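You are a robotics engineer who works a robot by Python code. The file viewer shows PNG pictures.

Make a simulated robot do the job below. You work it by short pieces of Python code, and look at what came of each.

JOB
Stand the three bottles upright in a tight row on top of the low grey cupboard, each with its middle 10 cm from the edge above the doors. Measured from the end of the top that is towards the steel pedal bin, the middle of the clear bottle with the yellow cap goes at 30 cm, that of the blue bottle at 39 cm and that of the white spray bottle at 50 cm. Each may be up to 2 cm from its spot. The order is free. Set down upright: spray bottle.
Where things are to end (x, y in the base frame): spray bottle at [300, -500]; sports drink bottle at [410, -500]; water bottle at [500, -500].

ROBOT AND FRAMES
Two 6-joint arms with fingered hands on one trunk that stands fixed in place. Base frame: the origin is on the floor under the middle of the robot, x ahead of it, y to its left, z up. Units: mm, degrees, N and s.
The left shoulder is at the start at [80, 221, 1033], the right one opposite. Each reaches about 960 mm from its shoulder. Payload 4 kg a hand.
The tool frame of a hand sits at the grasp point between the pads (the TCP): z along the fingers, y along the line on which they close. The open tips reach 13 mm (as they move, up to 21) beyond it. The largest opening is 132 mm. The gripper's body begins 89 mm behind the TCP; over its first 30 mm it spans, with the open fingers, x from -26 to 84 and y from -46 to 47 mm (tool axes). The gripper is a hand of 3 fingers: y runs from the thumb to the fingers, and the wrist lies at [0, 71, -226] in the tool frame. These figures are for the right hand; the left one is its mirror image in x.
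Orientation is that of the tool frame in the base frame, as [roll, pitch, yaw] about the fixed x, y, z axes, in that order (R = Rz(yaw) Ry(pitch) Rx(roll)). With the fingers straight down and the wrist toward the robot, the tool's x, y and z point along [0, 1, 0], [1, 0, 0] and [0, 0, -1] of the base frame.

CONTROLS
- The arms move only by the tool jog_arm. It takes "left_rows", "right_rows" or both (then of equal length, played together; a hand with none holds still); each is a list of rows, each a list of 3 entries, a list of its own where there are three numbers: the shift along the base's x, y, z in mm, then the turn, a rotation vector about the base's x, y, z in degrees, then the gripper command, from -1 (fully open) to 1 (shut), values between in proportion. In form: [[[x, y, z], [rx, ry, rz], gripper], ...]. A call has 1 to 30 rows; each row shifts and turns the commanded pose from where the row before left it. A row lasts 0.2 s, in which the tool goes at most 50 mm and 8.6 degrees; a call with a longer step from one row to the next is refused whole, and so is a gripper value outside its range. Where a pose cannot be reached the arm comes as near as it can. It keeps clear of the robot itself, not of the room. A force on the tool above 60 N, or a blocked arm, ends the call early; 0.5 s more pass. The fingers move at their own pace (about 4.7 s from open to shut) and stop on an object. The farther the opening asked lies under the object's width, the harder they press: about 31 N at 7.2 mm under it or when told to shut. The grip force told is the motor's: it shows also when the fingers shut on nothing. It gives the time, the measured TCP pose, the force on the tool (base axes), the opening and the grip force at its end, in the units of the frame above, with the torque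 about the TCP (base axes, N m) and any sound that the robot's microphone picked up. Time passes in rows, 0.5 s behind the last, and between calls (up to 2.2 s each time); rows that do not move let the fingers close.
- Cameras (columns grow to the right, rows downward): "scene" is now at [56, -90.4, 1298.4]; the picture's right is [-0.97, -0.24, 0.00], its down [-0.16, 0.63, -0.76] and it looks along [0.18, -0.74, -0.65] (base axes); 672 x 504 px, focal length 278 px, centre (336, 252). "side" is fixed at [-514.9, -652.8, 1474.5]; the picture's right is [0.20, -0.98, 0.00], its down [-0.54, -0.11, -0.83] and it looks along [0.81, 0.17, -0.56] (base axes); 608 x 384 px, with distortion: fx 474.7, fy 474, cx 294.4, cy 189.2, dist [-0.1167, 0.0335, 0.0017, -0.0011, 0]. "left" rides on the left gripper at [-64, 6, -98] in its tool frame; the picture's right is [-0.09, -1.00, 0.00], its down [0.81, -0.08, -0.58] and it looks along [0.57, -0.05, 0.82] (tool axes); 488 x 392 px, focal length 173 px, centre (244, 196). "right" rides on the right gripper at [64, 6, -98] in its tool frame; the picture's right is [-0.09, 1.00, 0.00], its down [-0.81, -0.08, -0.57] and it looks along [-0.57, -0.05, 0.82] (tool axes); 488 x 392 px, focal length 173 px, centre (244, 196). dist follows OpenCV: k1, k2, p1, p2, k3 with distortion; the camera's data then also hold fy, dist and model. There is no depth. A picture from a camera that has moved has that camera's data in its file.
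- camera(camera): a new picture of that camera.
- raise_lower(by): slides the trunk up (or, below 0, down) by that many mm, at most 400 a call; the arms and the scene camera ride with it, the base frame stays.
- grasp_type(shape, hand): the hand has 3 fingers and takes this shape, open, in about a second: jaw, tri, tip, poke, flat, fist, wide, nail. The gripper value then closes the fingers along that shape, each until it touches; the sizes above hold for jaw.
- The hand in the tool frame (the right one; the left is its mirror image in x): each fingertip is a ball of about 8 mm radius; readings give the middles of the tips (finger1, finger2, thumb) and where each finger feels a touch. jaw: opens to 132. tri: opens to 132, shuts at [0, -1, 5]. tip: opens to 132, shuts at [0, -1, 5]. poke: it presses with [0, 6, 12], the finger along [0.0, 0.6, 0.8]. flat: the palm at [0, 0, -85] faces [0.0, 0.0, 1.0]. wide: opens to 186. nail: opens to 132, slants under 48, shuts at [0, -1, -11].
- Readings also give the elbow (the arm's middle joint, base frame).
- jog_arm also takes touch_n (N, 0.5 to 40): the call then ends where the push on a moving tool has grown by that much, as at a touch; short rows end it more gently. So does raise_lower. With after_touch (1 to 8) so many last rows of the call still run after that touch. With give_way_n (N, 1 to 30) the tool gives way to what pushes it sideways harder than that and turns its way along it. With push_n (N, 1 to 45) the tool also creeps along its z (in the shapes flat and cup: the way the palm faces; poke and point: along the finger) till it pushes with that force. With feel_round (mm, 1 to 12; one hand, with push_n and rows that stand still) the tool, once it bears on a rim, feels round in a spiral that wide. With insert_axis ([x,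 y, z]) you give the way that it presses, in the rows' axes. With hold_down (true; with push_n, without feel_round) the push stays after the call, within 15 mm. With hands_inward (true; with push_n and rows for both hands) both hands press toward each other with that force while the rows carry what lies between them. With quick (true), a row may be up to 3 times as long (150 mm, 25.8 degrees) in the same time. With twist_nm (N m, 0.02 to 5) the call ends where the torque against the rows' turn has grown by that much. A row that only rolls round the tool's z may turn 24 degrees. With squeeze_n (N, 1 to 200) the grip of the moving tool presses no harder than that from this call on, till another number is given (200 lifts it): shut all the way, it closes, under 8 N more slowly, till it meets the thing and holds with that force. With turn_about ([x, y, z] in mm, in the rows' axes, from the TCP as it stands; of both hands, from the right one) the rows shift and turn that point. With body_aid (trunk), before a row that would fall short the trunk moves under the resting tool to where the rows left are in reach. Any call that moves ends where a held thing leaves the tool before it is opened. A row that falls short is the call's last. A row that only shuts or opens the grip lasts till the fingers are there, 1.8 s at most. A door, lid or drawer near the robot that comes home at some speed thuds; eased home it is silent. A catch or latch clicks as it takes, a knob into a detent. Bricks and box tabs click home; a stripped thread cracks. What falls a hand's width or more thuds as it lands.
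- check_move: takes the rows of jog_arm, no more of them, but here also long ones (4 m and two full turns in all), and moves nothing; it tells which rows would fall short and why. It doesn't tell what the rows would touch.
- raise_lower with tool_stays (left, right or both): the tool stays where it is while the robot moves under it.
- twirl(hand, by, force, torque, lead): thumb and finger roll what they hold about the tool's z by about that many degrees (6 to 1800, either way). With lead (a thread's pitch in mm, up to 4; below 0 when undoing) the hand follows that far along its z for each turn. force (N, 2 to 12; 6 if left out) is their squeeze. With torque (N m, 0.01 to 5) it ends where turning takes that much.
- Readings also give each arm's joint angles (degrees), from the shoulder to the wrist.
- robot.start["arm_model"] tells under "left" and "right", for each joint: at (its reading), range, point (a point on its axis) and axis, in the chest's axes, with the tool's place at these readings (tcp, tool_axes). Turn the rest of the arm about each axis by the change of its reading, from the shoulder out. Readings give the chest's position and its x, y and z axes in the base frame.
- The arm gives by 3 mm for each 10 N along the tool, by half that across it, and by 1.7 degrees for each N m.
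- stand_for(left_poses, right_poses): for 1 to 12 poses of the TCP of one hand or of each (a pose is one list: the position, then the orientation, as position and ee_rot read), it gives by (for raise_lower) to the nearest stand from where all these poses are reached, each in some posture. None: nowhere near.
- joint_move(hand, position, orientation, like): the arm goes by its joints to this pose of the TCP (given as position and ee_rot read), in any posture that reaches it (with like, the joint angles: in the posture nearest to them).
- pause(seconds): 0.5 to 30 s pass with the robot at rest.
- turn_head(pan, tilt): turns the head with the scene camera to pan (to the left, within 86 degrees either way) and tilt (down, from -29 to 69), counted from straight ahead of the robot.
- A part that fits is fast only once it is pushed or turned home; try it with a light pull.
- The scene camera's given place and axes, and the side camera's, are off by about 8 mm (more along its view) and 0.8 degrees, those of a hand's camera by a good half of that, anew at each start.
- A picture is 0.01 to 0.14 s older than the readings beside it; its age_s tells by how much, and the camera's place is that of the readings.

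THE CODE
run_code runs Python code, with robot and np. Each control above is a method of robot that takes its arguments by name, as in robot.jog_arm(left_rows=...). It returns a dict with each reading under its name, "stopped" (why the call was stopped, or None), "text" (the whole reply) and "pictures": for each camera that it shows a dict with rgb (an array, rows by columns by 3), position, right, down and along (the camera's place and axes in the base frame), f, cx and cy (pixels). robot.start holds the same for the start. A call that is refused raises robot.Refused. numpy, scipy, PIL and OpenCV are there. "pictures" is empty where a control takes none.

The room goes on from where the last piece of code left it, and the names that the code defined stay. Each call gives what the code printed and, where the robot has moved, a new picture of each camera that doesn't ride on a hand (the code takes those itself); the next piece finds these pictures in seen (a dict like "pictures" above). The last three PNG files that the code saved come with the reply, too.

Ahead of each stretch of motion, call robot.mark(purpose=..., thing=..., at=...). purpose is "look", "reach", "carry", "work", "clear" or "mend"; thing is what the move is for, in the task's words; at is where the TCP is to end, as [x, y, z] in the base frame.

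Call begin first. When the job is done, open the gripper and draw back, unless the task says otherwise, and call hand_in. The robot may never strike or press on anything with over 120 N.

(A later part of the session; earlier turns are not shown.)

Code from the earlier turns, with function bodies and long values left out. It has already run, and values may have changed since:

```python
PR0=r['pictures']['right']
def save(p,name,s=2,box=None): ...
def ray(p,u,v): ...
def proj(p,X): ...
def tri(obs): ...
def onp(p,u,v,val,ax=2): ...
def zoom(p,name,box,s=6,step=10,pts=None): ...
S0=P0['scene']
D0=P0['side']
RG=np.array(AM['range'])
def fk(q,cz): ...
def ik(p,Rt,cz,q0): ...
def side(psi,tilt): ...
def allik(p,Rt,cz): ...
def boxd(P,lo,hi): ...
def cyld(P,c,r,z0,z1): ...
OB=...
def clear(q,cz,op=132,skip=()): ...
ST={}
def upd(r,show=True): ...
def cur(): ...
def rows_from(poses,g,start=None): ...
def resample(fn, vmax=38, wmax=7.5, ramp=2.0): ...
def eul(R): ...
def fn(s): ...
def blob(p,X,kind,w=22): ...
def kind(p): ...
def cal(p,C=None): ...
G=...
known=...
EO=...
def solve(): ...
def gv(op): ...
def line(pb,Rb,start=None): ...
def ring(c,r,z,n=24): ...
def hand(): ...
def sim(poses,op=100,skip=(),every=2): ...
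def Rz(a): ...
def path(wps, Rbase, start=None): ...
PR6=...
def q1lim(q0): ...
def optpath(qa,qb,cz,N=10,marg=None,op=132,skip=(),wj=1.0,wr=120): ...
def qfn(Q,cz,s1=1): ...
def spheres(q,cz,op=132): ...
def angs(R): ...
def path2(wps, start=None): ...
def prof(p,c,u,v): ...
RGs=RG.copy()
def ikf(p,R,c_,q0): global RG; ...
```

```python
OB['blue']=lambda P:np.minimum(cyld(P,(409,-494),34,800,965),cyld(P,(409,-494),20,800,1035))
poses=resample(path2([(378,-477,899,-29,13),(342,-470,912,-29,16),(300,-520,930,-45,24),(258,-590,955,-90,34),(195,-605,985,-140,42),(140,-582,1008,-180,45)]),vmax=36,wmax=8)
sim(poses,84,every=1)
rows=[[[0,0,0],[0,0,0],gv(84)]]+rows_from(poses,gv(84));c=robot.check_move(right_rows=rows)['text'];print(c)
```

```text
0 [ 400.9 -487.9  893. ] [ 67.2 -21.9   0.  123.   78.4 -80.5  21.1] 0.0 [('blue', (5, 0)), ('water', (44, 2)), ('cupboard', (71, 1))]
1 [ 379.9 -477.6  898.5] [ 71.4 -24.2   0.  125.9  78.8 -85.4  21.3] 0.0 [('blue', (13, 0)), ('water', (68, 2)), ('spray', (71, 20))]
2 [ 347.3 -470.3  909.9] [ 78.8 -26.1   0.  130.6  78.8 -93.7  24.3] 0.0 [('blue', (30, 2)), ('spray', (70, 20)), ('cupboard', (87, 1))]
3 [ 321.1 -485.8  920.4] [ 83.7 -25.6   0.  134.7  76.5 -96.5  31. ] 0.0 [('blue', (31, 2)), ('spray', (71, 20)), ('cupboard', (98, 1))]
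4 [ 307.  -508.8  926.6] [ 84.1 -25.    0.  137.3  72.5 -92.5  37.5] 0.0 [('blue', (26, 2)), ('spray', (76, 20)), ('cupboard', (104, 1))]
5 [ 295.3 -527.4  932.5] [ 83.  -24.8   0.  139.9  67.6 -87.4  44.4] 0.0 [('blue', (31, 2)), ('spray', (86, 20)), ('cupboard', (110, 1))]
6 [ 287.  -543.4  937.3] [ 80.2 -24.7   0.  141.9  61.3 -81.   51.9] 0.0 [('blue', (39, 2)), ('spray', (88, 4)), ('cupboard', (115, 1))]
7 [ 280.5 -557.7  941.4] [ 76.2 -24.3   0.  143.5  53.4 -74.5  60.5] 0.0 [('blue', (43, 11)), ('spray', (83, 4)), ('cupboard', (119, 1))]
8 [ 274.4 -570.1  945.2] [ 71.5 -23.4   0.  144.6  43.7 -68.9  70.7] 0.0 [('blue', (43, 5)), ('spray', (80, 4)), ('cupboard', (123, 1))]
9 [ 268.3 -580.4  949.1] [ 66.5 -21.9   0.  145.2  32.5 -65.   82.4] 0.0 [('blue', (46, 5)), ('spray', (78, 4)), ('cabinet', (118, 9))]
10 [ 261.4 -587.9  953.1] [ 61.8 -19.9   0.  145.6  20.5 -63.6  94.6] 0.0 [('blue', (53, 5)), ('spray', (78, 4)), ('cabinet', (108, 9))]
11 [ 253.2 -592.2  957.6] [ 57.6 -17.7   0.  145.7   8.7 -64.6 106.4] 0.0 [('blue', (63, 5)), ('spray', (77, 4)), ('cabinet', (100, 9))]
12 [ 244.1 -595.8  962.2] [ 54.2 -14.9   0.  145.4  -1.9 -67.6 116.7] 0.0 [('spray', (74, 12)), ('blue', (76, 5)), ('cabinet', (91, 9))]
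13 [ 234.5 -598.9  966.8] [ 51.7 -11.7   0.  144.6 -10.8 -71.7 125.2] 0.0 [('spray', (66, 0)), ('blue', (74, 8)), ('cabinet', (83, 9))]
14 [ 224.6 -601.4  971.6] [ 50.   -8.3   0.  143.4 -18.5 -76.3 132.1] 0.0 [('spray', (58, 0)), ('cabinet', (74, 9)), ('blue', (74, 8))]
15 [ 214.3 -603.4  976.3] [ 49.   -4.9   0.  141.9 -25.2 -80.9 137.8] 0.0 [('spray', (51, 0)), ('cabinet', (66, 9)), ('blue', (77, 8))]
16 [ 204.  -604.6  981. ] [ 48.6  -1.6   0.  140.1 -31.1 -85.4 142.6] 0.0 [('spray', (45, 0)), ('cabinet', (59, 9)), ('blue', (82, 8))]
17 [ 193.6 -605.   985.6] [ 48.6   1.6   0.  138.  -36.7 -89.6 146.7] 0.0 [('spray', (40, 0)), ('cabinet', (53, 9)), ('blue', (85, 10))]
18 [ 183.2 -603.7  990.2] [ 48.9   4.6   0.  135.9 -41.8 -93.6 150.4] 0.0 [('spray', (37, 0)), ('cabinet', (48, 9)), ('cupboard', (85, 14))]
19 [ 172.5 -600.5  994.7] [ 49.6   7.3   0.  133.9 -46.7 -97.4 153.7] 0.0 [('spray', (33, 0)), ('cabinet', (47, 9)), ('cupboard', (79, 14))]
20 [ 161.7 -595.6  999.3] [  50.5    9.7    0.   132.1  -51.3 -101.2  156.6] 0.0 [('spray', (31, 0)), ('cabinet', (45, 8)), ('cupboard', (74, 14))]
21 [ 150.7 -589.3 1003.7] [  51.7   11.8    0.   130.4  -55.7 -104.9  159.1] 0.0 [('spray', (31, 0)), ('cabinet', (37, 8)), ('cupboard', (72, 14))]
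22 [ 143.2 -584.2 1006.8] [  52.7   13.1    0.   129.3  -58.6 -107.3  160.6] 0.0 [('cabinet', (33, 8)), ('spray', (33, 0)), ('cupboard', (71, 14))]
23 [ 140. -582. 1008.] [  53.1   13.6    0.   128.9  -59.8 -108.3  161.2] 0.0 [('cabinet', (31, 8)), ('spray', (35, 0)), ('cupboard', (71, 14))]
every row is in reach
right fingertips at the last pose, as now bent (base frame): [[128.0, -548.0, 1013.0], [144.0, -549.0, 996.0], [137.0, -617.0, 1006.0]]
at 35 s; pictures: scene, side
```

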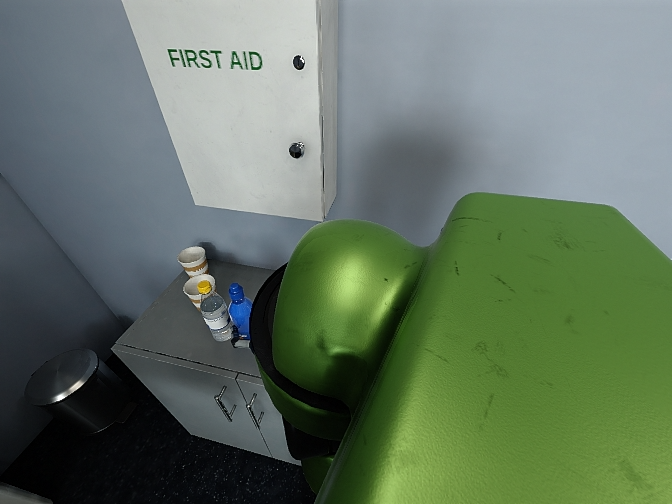

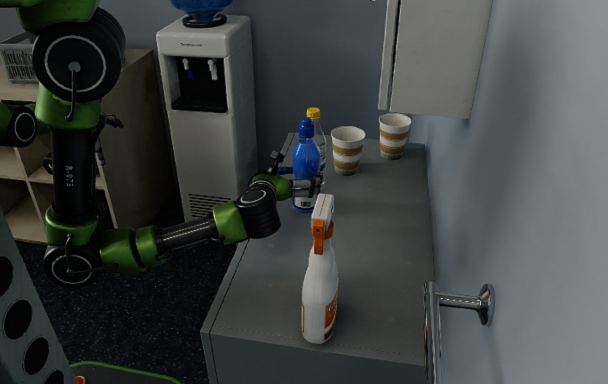

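```python
r=upd(robot.jog_arm(right_rows=[[[0,0,-1.2],[0,0,0],1]]))
if r['right_ft_force'][2]>-2.6 or r['right_position'][2]<890.8:
    robot.mark(purpose='clear',thing='sports drink bottle',at=[342,-468,912])
    r=upd(robot.jog_arm(right_rows=[[[0,0,0],[0,0,0],gv(90)]]))
    PR11=hand();save(PR11,'b.png',2)
    poses=resample(path2([(378,-477,899,-29,13),(340,-468,912,-29,16),(298,-522,929,-45,23),(258,-594,952,-90,32),(195,-600,985,-135,41),(135,-577,1008,-168,45)]),vmax=36,wmax=8)
    rows=rows_from(poses,[gv(90)]*6+[gv(72)]*(len(poses)-6));c=robot.check_move(right_rows=rows)['text'];print(c)
    sim(poses,84,every=3)
    if c.startswith('every') and r['right_opening']>82:
        robot.mark(purpose='reach',thing='spray bottle',at=[62,-582,1058])
        r=upd(robot.jog_arm(right_rows=rows))
        PR12=hand();save(PR12,'a.png',2.5)
```

```text
{'stopped': None, 't': 35.1, 'right_position': [409.0, -493.3, 891.2], 'right_ee_rot': [-179.1, -78.0, -30.9], 'right_ft_force': [0.8, 0.2, -1.2], 'right_torque': [-0.02, 0.0, 0.0], 'right_opening': 52.6, 'right_grip_force': 25.8, 'right_joint angles': [66.0, -20.7, 0.0, 122.1, 78.4, -78.8, 21.5], 'chest position': [2.0, 0.8, 1273.3]}
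{'stopped': None, 't': 36.5, 'right_position': [407.3, -495.8, 889.7], 'right_ee_rot': [-179.1, -77.9, -30.9], 'right_ft_force': [-0.3, 0.5, -0.1], 'right_torque': [-0.02, -0.03, 0.0], 'right_opening': 89.5, 'right_grip_force': 0.1, 'right_joint angles': [66.1, -20.7, 0.0, 121.8, 78.4, -78.9, 21.3], 'chest position': [1.7, 1.0, 1273.2]}
every row is in reach
right fingertips at the last pose, as now bent (base frame): [[113.0, -527.0, 1013.0], [131.0, -524.0, 997.0], [145.0, -629.0, 1006.0]]
0 [ 400.  -489.8  891.9] [ 67.6 -21.7   0.  122.7  78.5 -80.8  20.9] 0.0 [('blue', (6, 2)), ('water', (44, 2)), ('cupboard', (69, 1))]
3 [ 321.4 -481.5  919. ] [ 84.1 -26.    0.  134.2  77.4 -97.3  29.4] 0.0 [('blue', (34, 2)), ('spray', (71, 20)), ('cupboard', (96, 1))]
6 [ 286.8 -544.3  934.9] [ 81.6 -25.    0.  140.6  63.7 -81.4  48.1] 0.0 [('blue', (39, 2)), ('spray', (87, 4)), ('cupboard', (112, 1))]
9 [ 269.5 -583.9  945.3] [ 68.1 -22.9   0.  143.8  36.3 -62.8  76.7] 0.0 [('blue', (46, 5)), ('spray', (78, 4)), ('cabinet', (122, 9))]
12 [ 246.3 -596.2  958.5] [ 54.6 -17.    0.  144.9  -0.  -63.4 113.4] 0.0 [('blue', (71, 5)), ('spray', (75, 12)), ('cabinet', (98, 9))]
15 [ 214.5 -599.4  975.6] [ 48.9  -7.2   0.  143.2 -23.6 -78.5 135.7] 0.0 [('spray', (50, 0)), ('cabinet', (73, 9)), ('blue', (78, 8))]
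18 [ 177.8 -597.3  992.3] [ 49.3   2.2   0.  139.2 -39.2 -92.5 147.7] 0.0 [('spray', (30, 0)), ('cabinet', (55, 9)), ('cupboard', (92, 14))]
21 [ 139.4 -579.5 1006.5] [  52.1    8.     0.   136.7  -51.1 -103.1  154.6] 0.0 [('spray', (26, 0)), ('cabinet', (51, 8)), ('cupboard', (76, 14))]
22 [ 135. -577. 1008.] [  52.5    8.5    0.   136.5  -52.3 -104.1  155.1] 0.0 [('spray', (28, 0)), ('cabinet', (50, 8)), ('cupboard', (75, 14))]
{'stopped': None, 't': 41.7, 'right_position': [136.2, -576.7, 1009.2], 'right_ee_rot': [179.9, -45.4, -167.9], 'right_ft_force': [-0.5, 0.2, 0.5], 'right_torque': [0.04, 0.02, -0.02], 'right_opening': 71.3, 'right_grip_force': 0.0, 'right_joint angles': [52.1, 8.6, 0.0, 136.9, -52.6, -104.4, 154.9], 'chest position': [2.1, 0.3, 1273.2]}
at 42 s; pictures: scene, side, b.png, a.png
```

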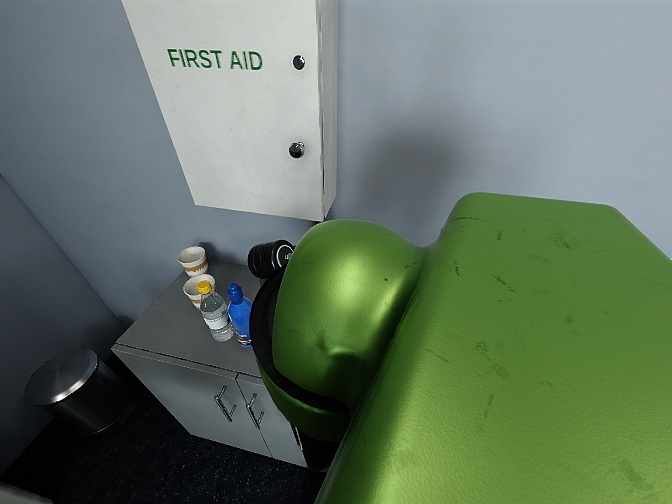

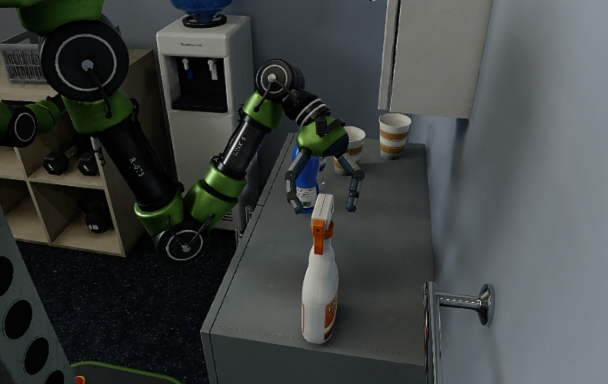

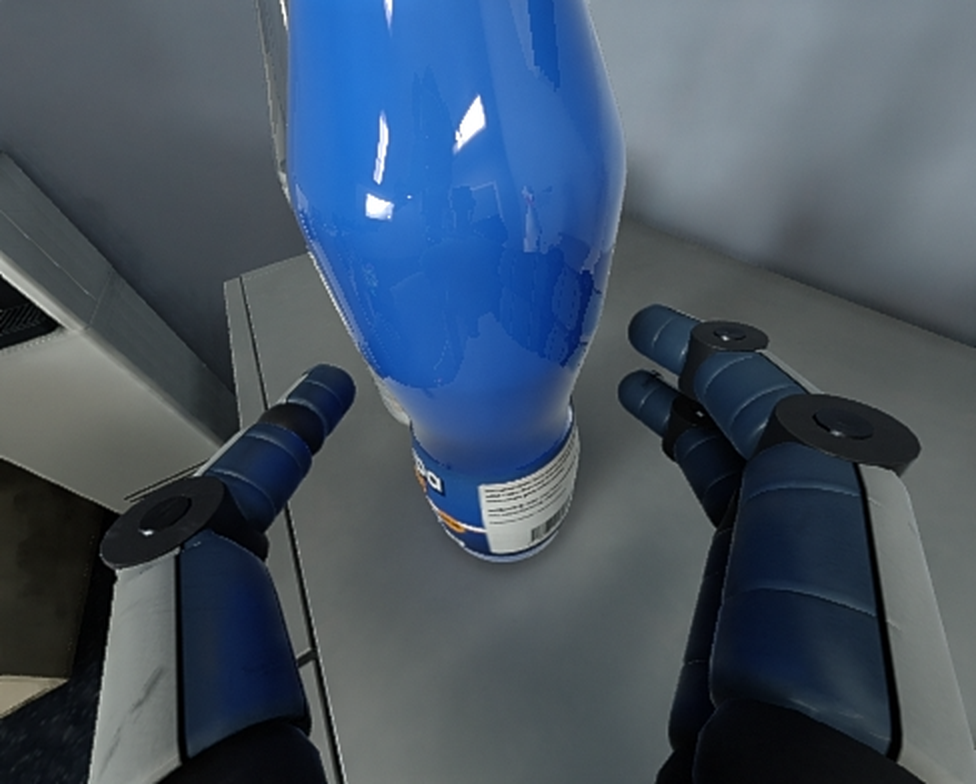

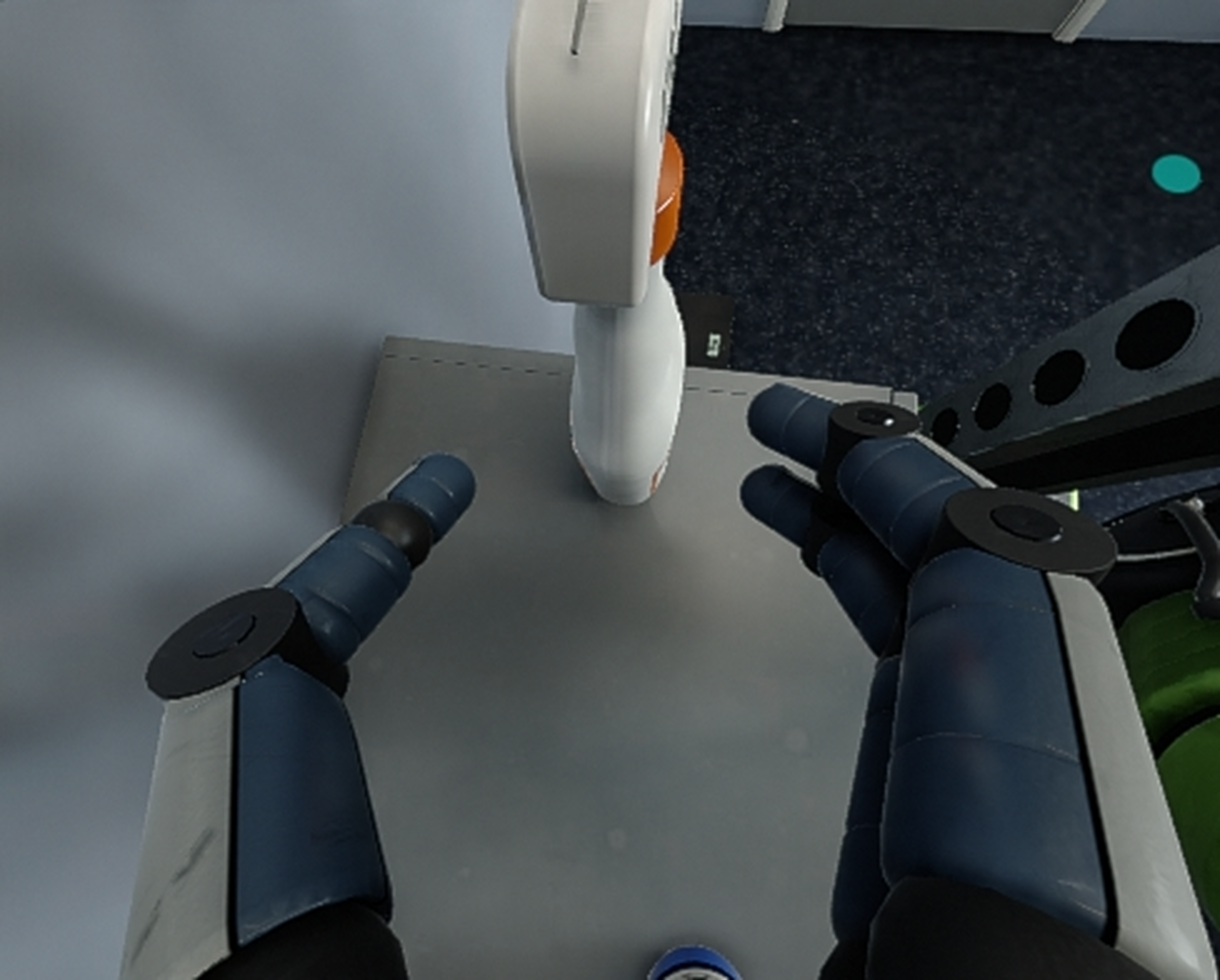

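```python
D12=seen['side'];pose12=cur();tips12=[pose12[0]+pose12[1]@np.array(t) for t in ST['right_fingertips']]
print(clear(np.array(ST['right_joint angles']),1353,72))
r=upd(robot.raise_lower(by=80))
PR13=hand()
headpts=[(x,y,z) for (x,z) in [(16,1072),(50,1070),(85,1067),(97,1031)] for y in (-571,-593)]
zoom(cal(PR13),'a.png',(170,20,330,230),5,pts=headpts)
zoom(cal(PR12),'b.png',(170,0,330,210),5,pts=headpts)
```

```text
[('cabinet', (25, 5)), ('spray', (31, 0)), ('cupboard', (145, 14))]
{'stopped': None, 't': 43.2, 'right_position': [135.3, -575.8, 1088.8], 'right_ee_rot': [179.9, -45.4, -168.0], 'right_ft_force': [0.1, -0.5, -0.2], 'right_torque': [-0.03, -0.05, -0.03], 'right_opening': 71.3, 'right_grip_force': 0.0, 'right_joint angles': [52.1, 8.6, 0.0, 136.8, -52.7, -104.4, 155.0], 'chest position': [4.3, -0.9, 1352.7]}
at 43 s; pictures: scene, side, a.png, b.png
```

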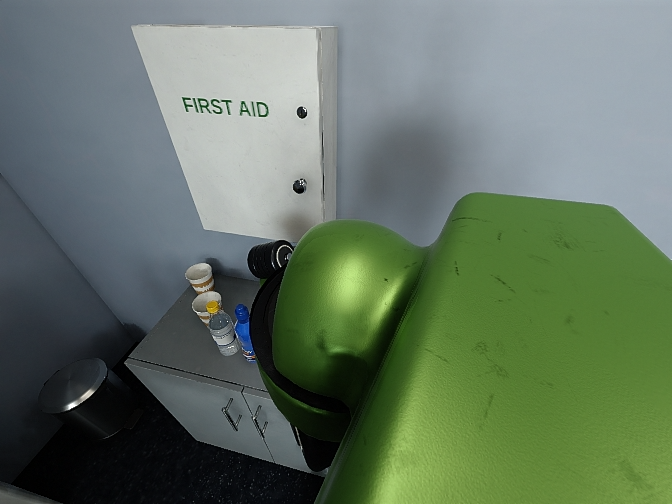

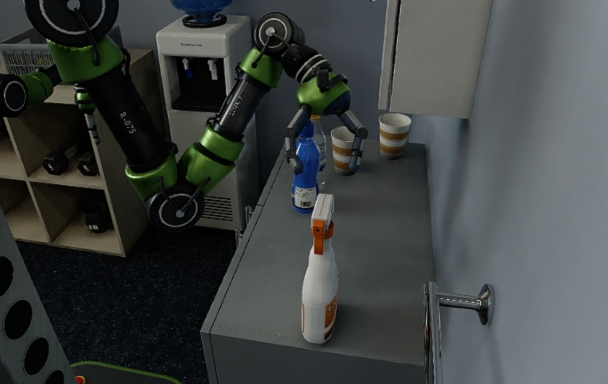

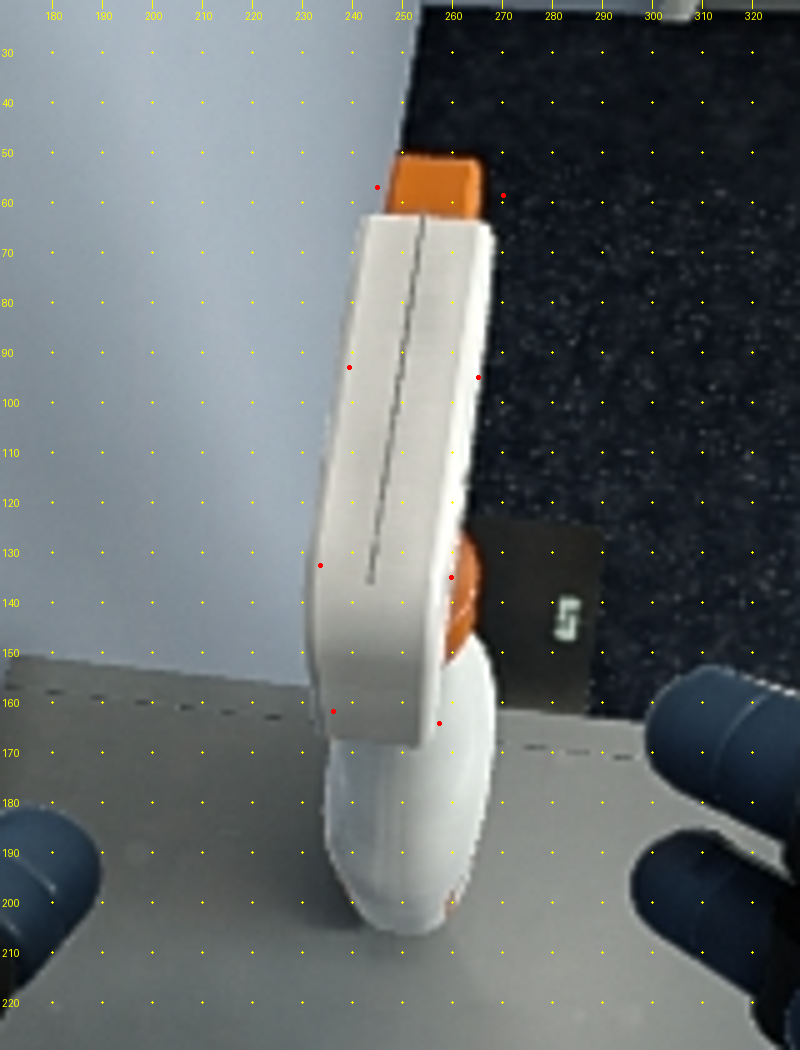

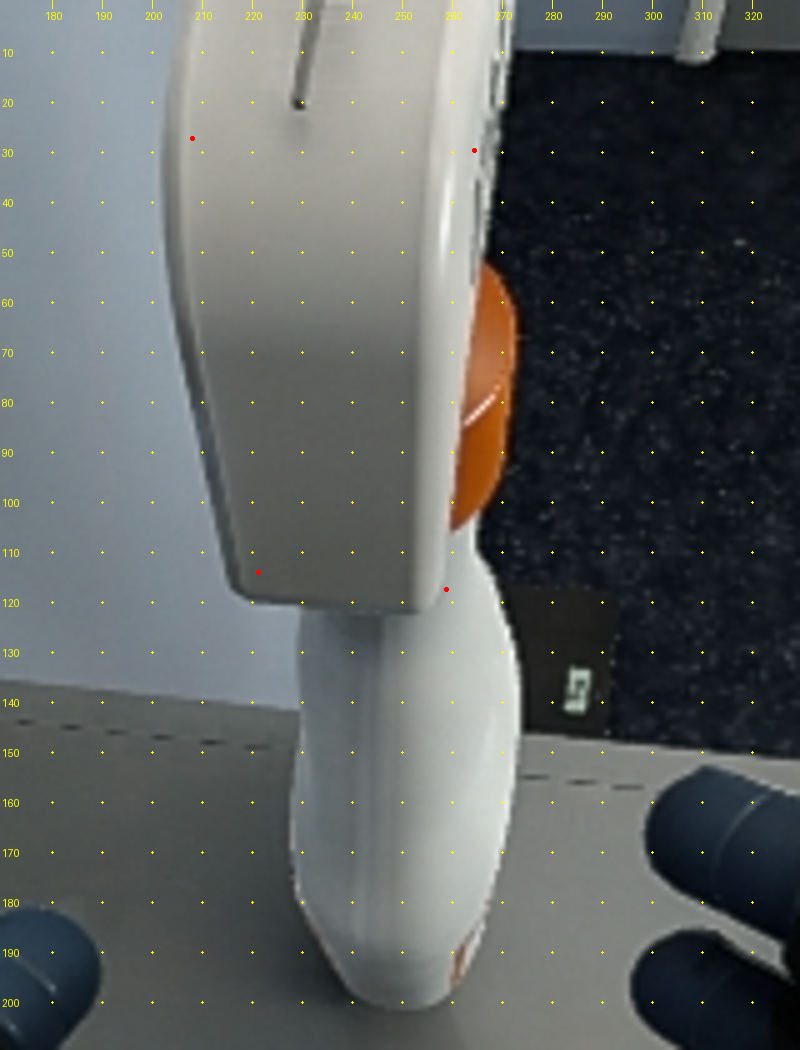

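```python
print('seam rear',tri([(cal(PR13),243.6,136.3),(cal(PR12),229.3,21.3)]),tri([(cal(PR13),243.6,136.3),(cal(PR12),229.3,21.3),(cal(D0),325.3,193.3)]))
print('seam front',tri([(cal(PR13),254.2,62.8),(cal(D0),318.3,218)]))
print('noz',tri([(cal(PR13),257,51),(cal(D0),317.5,225.3),(cal(S0),425.5,185.3)]))
print('rear low',tri([(cal(PR13),245,168),(cal(PR12),237,121)]))
print('base rear',onp(cal(PR13),251,206.5,803),onp(cal(PR12),250,201.5,803),'front',onp(cal(D0),316,343,802))
```

```text
seam rear (array([  90.8, -583. , 1073.3]), [0.3, 0.3]) (array([  85.4, -583.2, 1067.2]), [2.2, 2.3, 2.6])
seam front (array([  17.3, -582.4, 1068.6]), [2.3, 2.3])
noz (array([   2. , -582.8, 1067.3]), [1.6, 1.5, 0.9])
rear low (array([ 104.5, -582.1, 1037.1]), [0.3, 0.3])
base rear [ 116.2 -580.6  803. ] [ 114.3 -581.   803. ] front [   8.8 -583.7  802. ]
at 43 s; pictures: none, as the robot has not moved
```

```python
D13=seen['side'];PR13b=hand();print(PR13b['position'],PR13['position'],PR12['position'])
pose13=cur();tips13=[pose13[0]+pose13[1]@np.array(t) for t in ST['right_fingertips']]
zoom(cal(D13),'a.png',(275,140,375,260),9,pts=tips13)
zoom(cal(D12),'b.png',(275,140,375,260),9,pts=tips12)
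zoom(cal(PR13b),'c.png',(150,40,340,230),6,pts=tips13)
```

```text
[ 160.8 -564.  1201.3] [ 160.8 -564.  1201.3] [ 159.9 -563.8 1122.5]
at 43 s; pictures: a.png, b.png, c.png
```

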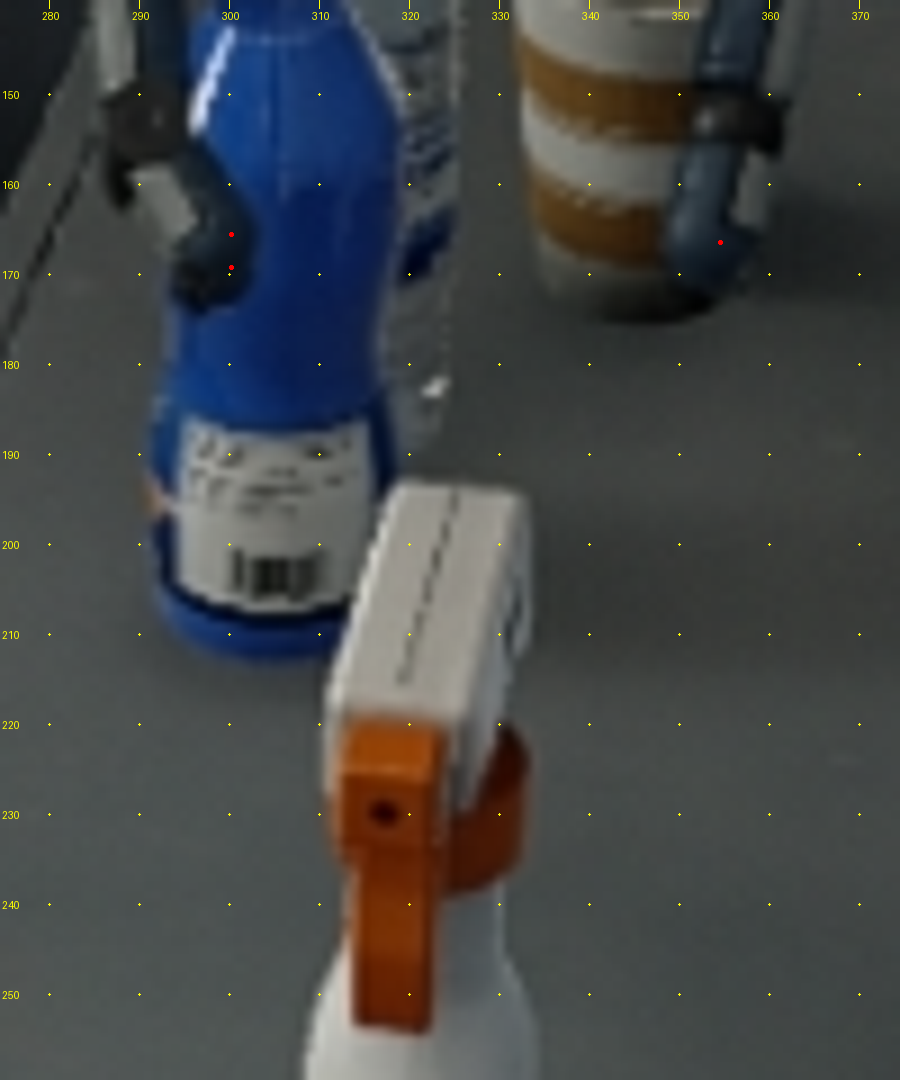

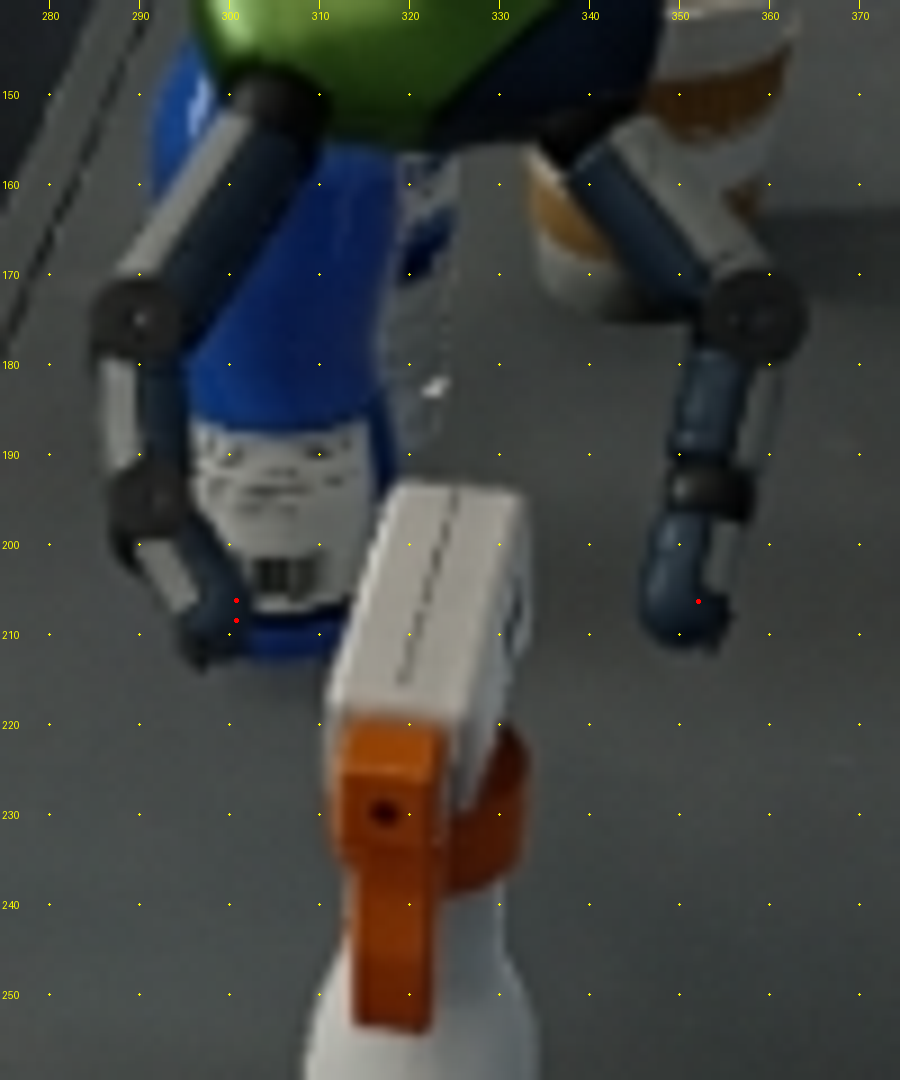

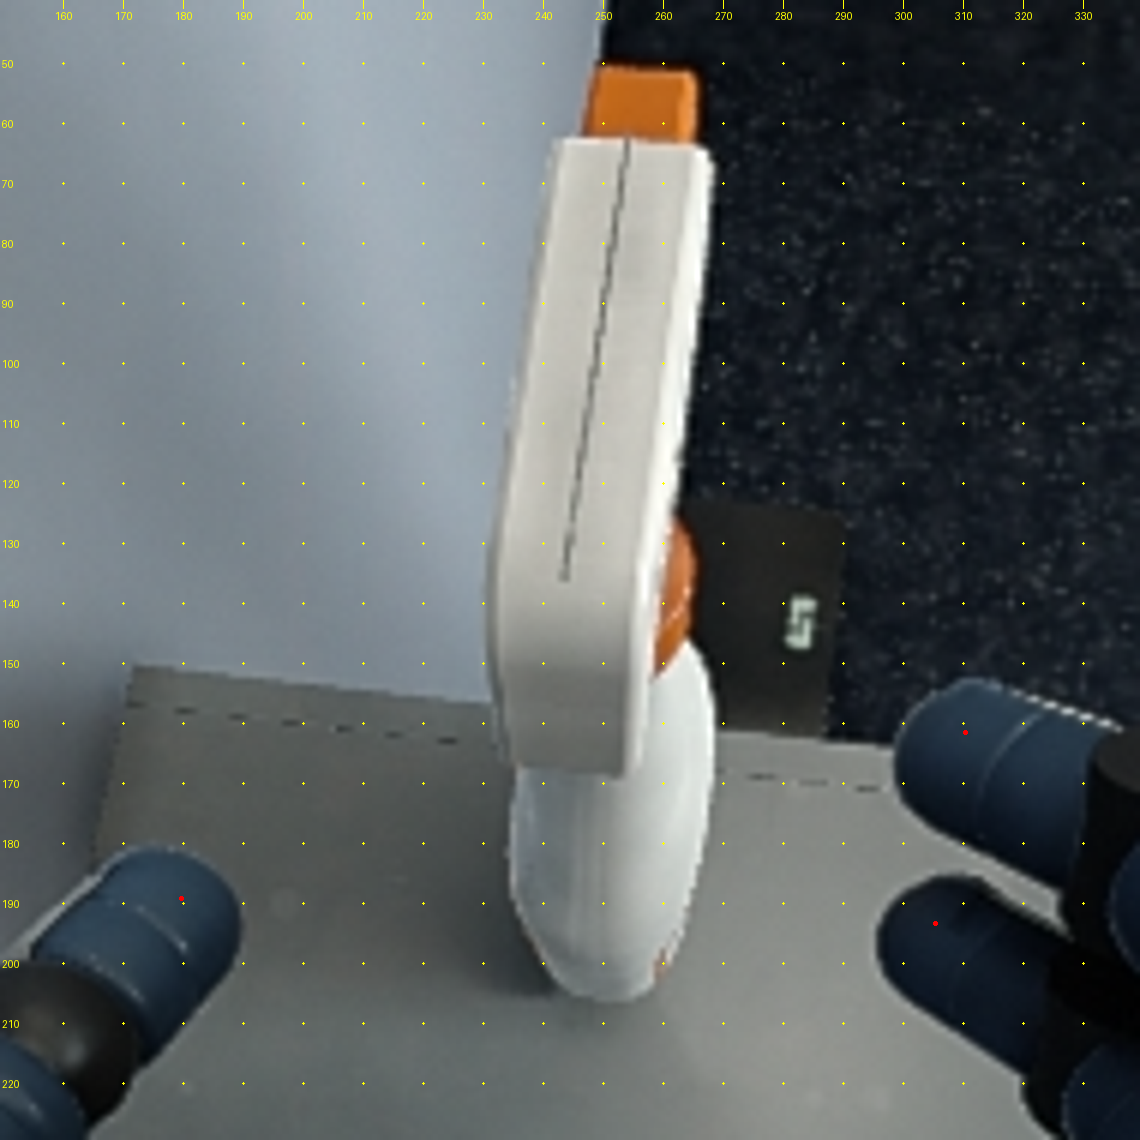

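```python
known=known[:4]+[(PR13,tips13[0],311.5,165.5),(PR13,tips13[1],306.5,196.5),(PR13,tips13[2],177.5,193),(D13,tips13[0],298.3,165),(D13,tips13[2],353.5,167),(D12,tips12[0],298.5,206.3),(D12,tips12[2],350.3,206.5)]
G['seamr']=[(PR13,243.6,136.3),(PR12,229.3,21.3),(D0,325.3,193.3)]
G['seamf']=[(PR13,254.2,62.8),(D0,318.3,218),(S0,417.8,182.5)]
G['noz2']=[(PR13,257,51),(D0,317.5,225.3),(S0,425.5,185.3)]
G['rearlow']=[(PR13,245,168),(PR12,237,121)]
EO+=[(PR13,171.5,150.3,0,0),(PR13,171.5,150.3,1,3),(PR13,297,163.3,0,0),(PR12,356,155,0,0),(PR12,356,155,1,2),(PR6,156,329,1,2),(PR6,212,391,1,2),(PR6,54,213,1,2),(PR6,54,213,0,1),(PR6,140,159.5,0,1)]
solve()
print([onp(cal(S0),*q,-572,1) for q in [(379,184),(391,184.5),(417,185),(417,195),(400,197.7),(391,198.3),(385,198.5),(372,201)]])
print('base rear',onp(cal(PR13),251,206.5,803),onp(cal(PR12),250,201.5,803),'front',onp(cal(D0),316,343,802),[onp(cal(PR0),*q,805) for q in [(190,213),(221.5,212)]])
```

```text
{'side': array([ 0.5, -0.6, -3.2,  0.1,  0.4,  0.7]), 'scene': array([-4.3, -0.1,  1.7,  0.6,  0.6,  0.4]), 'hand': array([-0. , -4.3,  6.1, -0.5,  0.2,  0.1])} edges [  -0.8  801.  -396.1 -797.3 -376.2  798. ] rms 0.6906985418535316
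yc [ 516.3 -718.9 1006.4]
bluetop [ 292.3 -725.  1032.7]
nozzle [   2.9 -582.9 1059.3]
collar [  60.9 -584.8 1014.5]
trigtip [  20.4 -582.5  999.3]
cup1 [ 603. -576.  909.]
cup2 [ 710.7 -694.8  911. ]
spot [ 254.4 -446.6  799.9]
spot2 [ 522.3 -647.8  792.2]
spot3 [ 331.9 -558.6  793.5]
cabc [ 220.4 -650.  1153.1]
seamr [  85.8 -583.3 1068. ]
seamf [  18.9 -583.8 1068.1]
noz2 [   4.4 -583.5 1065.8]
rearlow [ 102.5 -581.6 1034.8]
[array([  87.8, -572. , 1064.8]), array([  66. , -572. , 1066.3]), array([  20.2, -572. , 1070.6]), array([  16.5, -572. , 1051. ]), array([  46. , -572. , 1041.7]), array([  62.3, -572. , 1038.3]), array([  73.4, -572. , 1036.5]), array([  97.6, -572. , 1027.9])]
base rear [ 115.5 -579.7  803. ] [ 113.2 -580.2  803. ] front [   9.9 -586.2  802. ] [array([   5.7, -568.9,  805. ]), array([ 113.9, -574.6,  805. ])]
at 43 s; pictures: none, as the robot has not moved
```

```python
sc=np.array([61,-583.3,1053.]);Rs=side(-179.5,47);tg=sc-Rs[:,2]*4.7+Rs[:,1]*.5
poses=resample(path2([(100,-581.5,1078,-176,46),(*tg,-179.5,47)]),vmax=22,wmax=6);sim(poses,60,every=1)
later=[(tg+[5,3,22],Rs),(np.array([190,-530,1083.]),Rz(16)@Rs),(np.array([303,-495,1072.]),Rz(28)@Rs),(np.array([303,-495,1052.]),Rz(28)@Rs),(np.array([305,-494,1100.]),Rz(28)@Rs)]
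sim(later,40,('spray',),every=1)
c=robot.check_move(right_rows=rows_from(poses+later,gv(50)))['text'];print(c)
if c.startswith('every'):
    robot.mark(purpose='reach',thing='spray bottle',at=tg.tolist())
    r=upd(robot.jog_arm(right_rows=rows_from(poses,gv(48))))
    PR14=hand();save(PR14,'a.png',2.5)
    D14=robot.camera(camera='side')['pictures']['side'];zoom(cal(D14),'b.png',(275,140,375,260),9)
```

```text
0 [ 129.9 -577.  1087.8] [  53.2    8.7    0.   136.1  -53.  -104.5  155.4] 0.0 [('spray', (23, 0)), ('cabinet', (27, 7)), ('cupboard', (145, 14))]
1 [ 116.8 -579.5 1084.2] [  55.7    8.9    0.   135.4  -53.1 -104.6  156.6] 0.0 [('spray', (17, 2)), ('cabinet', (26, 8)), ('rail', (137, 2))]
2 [  98.  -581.6 1077.1] [  59.1    8.3    0.   134.9  -52.4 -104.2  158.1] 0.0 [('spray', (10, 2)), ('cabinet', (25, 8)), ('rail', (120, 2))]
3 [  80.1 -582.5 1067.6] [  62.2    7.     0.   134.8  -51.  -103.   159.3] 0.0 [('spray', (11, 2)), ('cabinet', (32, 8)), ('rail', (107, 2))]
4 [  68.8 -582.7 1059.8] [  64.1    5.8    0.   134.8  -49.9 -101.7  160.1] 0.0 [('spray', (11, 2)), ('cabinet', (39, 8)), ('rail', (100, 11))]
5 [  64.2 -582.8 1056.4] [  64.9    5.2    0.   134.9  -49.3 -101.1  160.4] 0.0 [('spray', (11, 2)), ('cabinet', (42, 8)), ('rail', (97, 11))]
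0 [  69.2 -579.8 1078.4] [  63.9    8.     0.   136.4  -50.8 -104.4  157.4] 0.0 [('cabinet', (41, 8)), ('rail', (108, 11)), ('wall', (140, 5))]
1 [ 190. -530. 1083.] [  40.     7.1    0.   138.6  -56.8 -108.9  159. ] 0.0 [('cabinet', (58, 5)), ('blue', (135, 8)), ('cupboard', (151, 14))]
2 [ 303. -495. 1072.] [  23.3   11.     0.   130.5  -58.8 -109.   164.4] 0.0 [('blue', (69, 11)), ('cabinet', (106, 5)), ('water', (125, 8))]
3 [ 303. -495. 1052.] [  23.3    8.6    0.   129.2  -57.8 -107.1  167.7] 0.0 [('blue', (54, 5)), ('water', (109, 8)), ('cabinet', (113, 5))]
4 [ 305. -494. 1100.] [  23.    14.7    0.   131.6  -60.6 -111.6  160. ] 0.0 [('blue', (89, 11)), ('cabinet', (102, 5)), ('water', (147, 5))]
every row is in reach
right fingertips at the last pose, as now bent (base frame): [[275.0, -462.0, 1104.0], [290.0, -454.0, 1088.0], [325.0, -535.0, 1097.0]]
{'stopped': None, 't': 44.9, 'right_position': [64.8, -584.9, 1055.4], 'right_ee_rot': [-179.8, -42.8, -179.5], 'right_ft_force': [0.2, 0.1, -0.1], 'right_torque': [0.05, 0.03, -0.03], 'right_opening': 47.5, 'right_grip_force': 0.0, 'right_joint angles': [64.9, 5.5, 0.0, 135.0, -49.0, -101.3, 160.5], 'chest position': [4.5, -1.0, 1352.7]}
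at 45 s; pictures: scene, side, a.png, b.png
```

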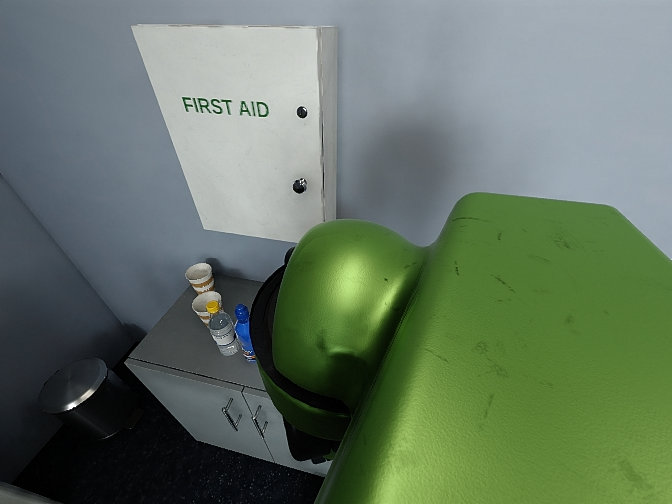

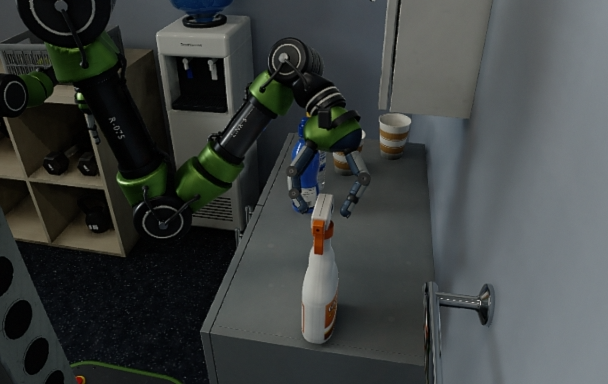

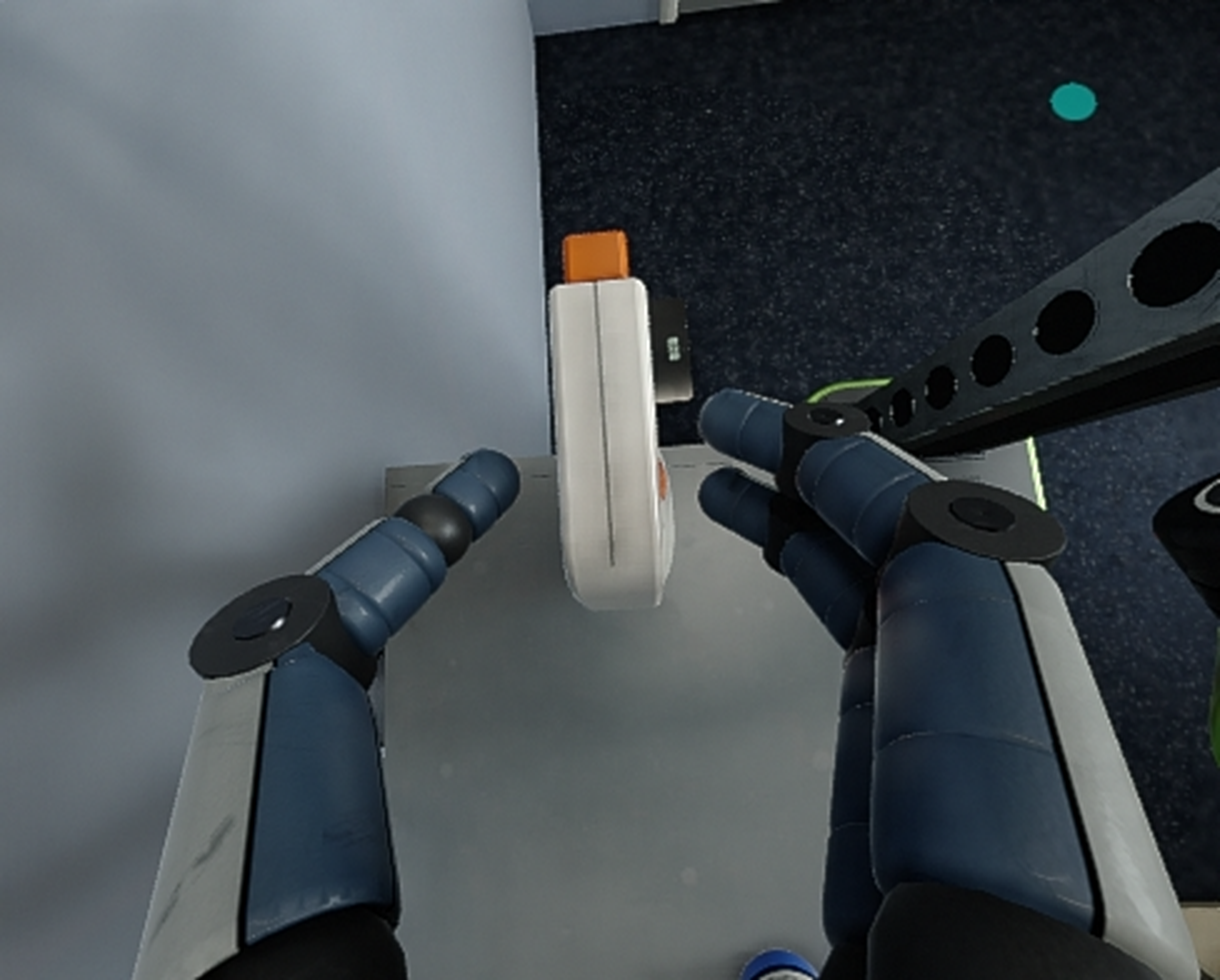

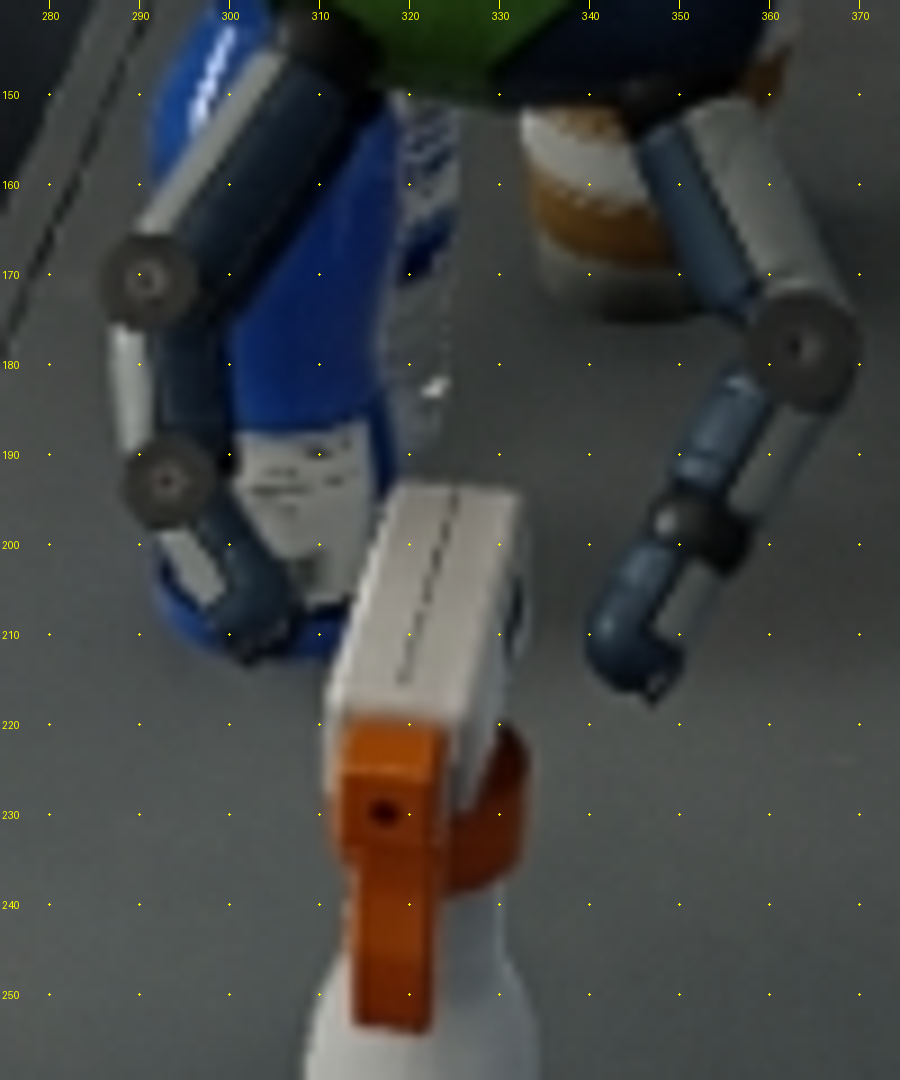

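```python
a=tri([(cal(PR14),244.5,226),(cal(PR13),243.6,136.3),(cal(PR12),229.3,21.3)]);b=tri([(cal(PR14),238,112.3),(cal(PR13),254.2,62.8)]);print(a,b)
if abs(a[0][2]-1067)<4.5:
    r=upd(robot.jog_arm(right_rows=[[[0,0,0],[0,0,0],1]],squeeze_n=30));print(r.get('right_touch'),r['right_fingertips'])
    PR15=hand();save(PR15,'a.png',2.5)
    D15=robot.camera(camera='side')['pictures']['side'];zoom(cal(D15),'b.png',(275,140,375,360),5)
```

```text
(array([  84.9, -583.8, 1066.4]), [0.8, 1.5, 0.9]) (array([  12.2, -584.5, 1061.8]), [0.5, 0.5])
{'stopped': None, 't': 47.5, 'right_position': [66.8, -584.0, 1055.7], 'right_ee_rot': [180.0, -42.9, -179.3], 'right_ft_force': [-0.4, 0.3, 0.5], 'right_torque': [0.1, -0.01, 0.01], 'right_opening': 22.0, 'right_grip_force': 30.5, 'right_joint angles': [64.8, 5.4, 0.0, 135.0, -49.0, -101.4, 160.5], 'chest position': [1.8, -1.7, 1353.6]}
[[13.1, 13.2, 4.4], [-12.0, 13.3, 5.1], [-0.1, -11.0, 3.3]] [[12.6, 17.9, 4.9], [-11.9, 17.9, 5.0], [-0.2, -15.9, 3.1]]
at 47 s; pictures: scene, side, a.png, b.png
```

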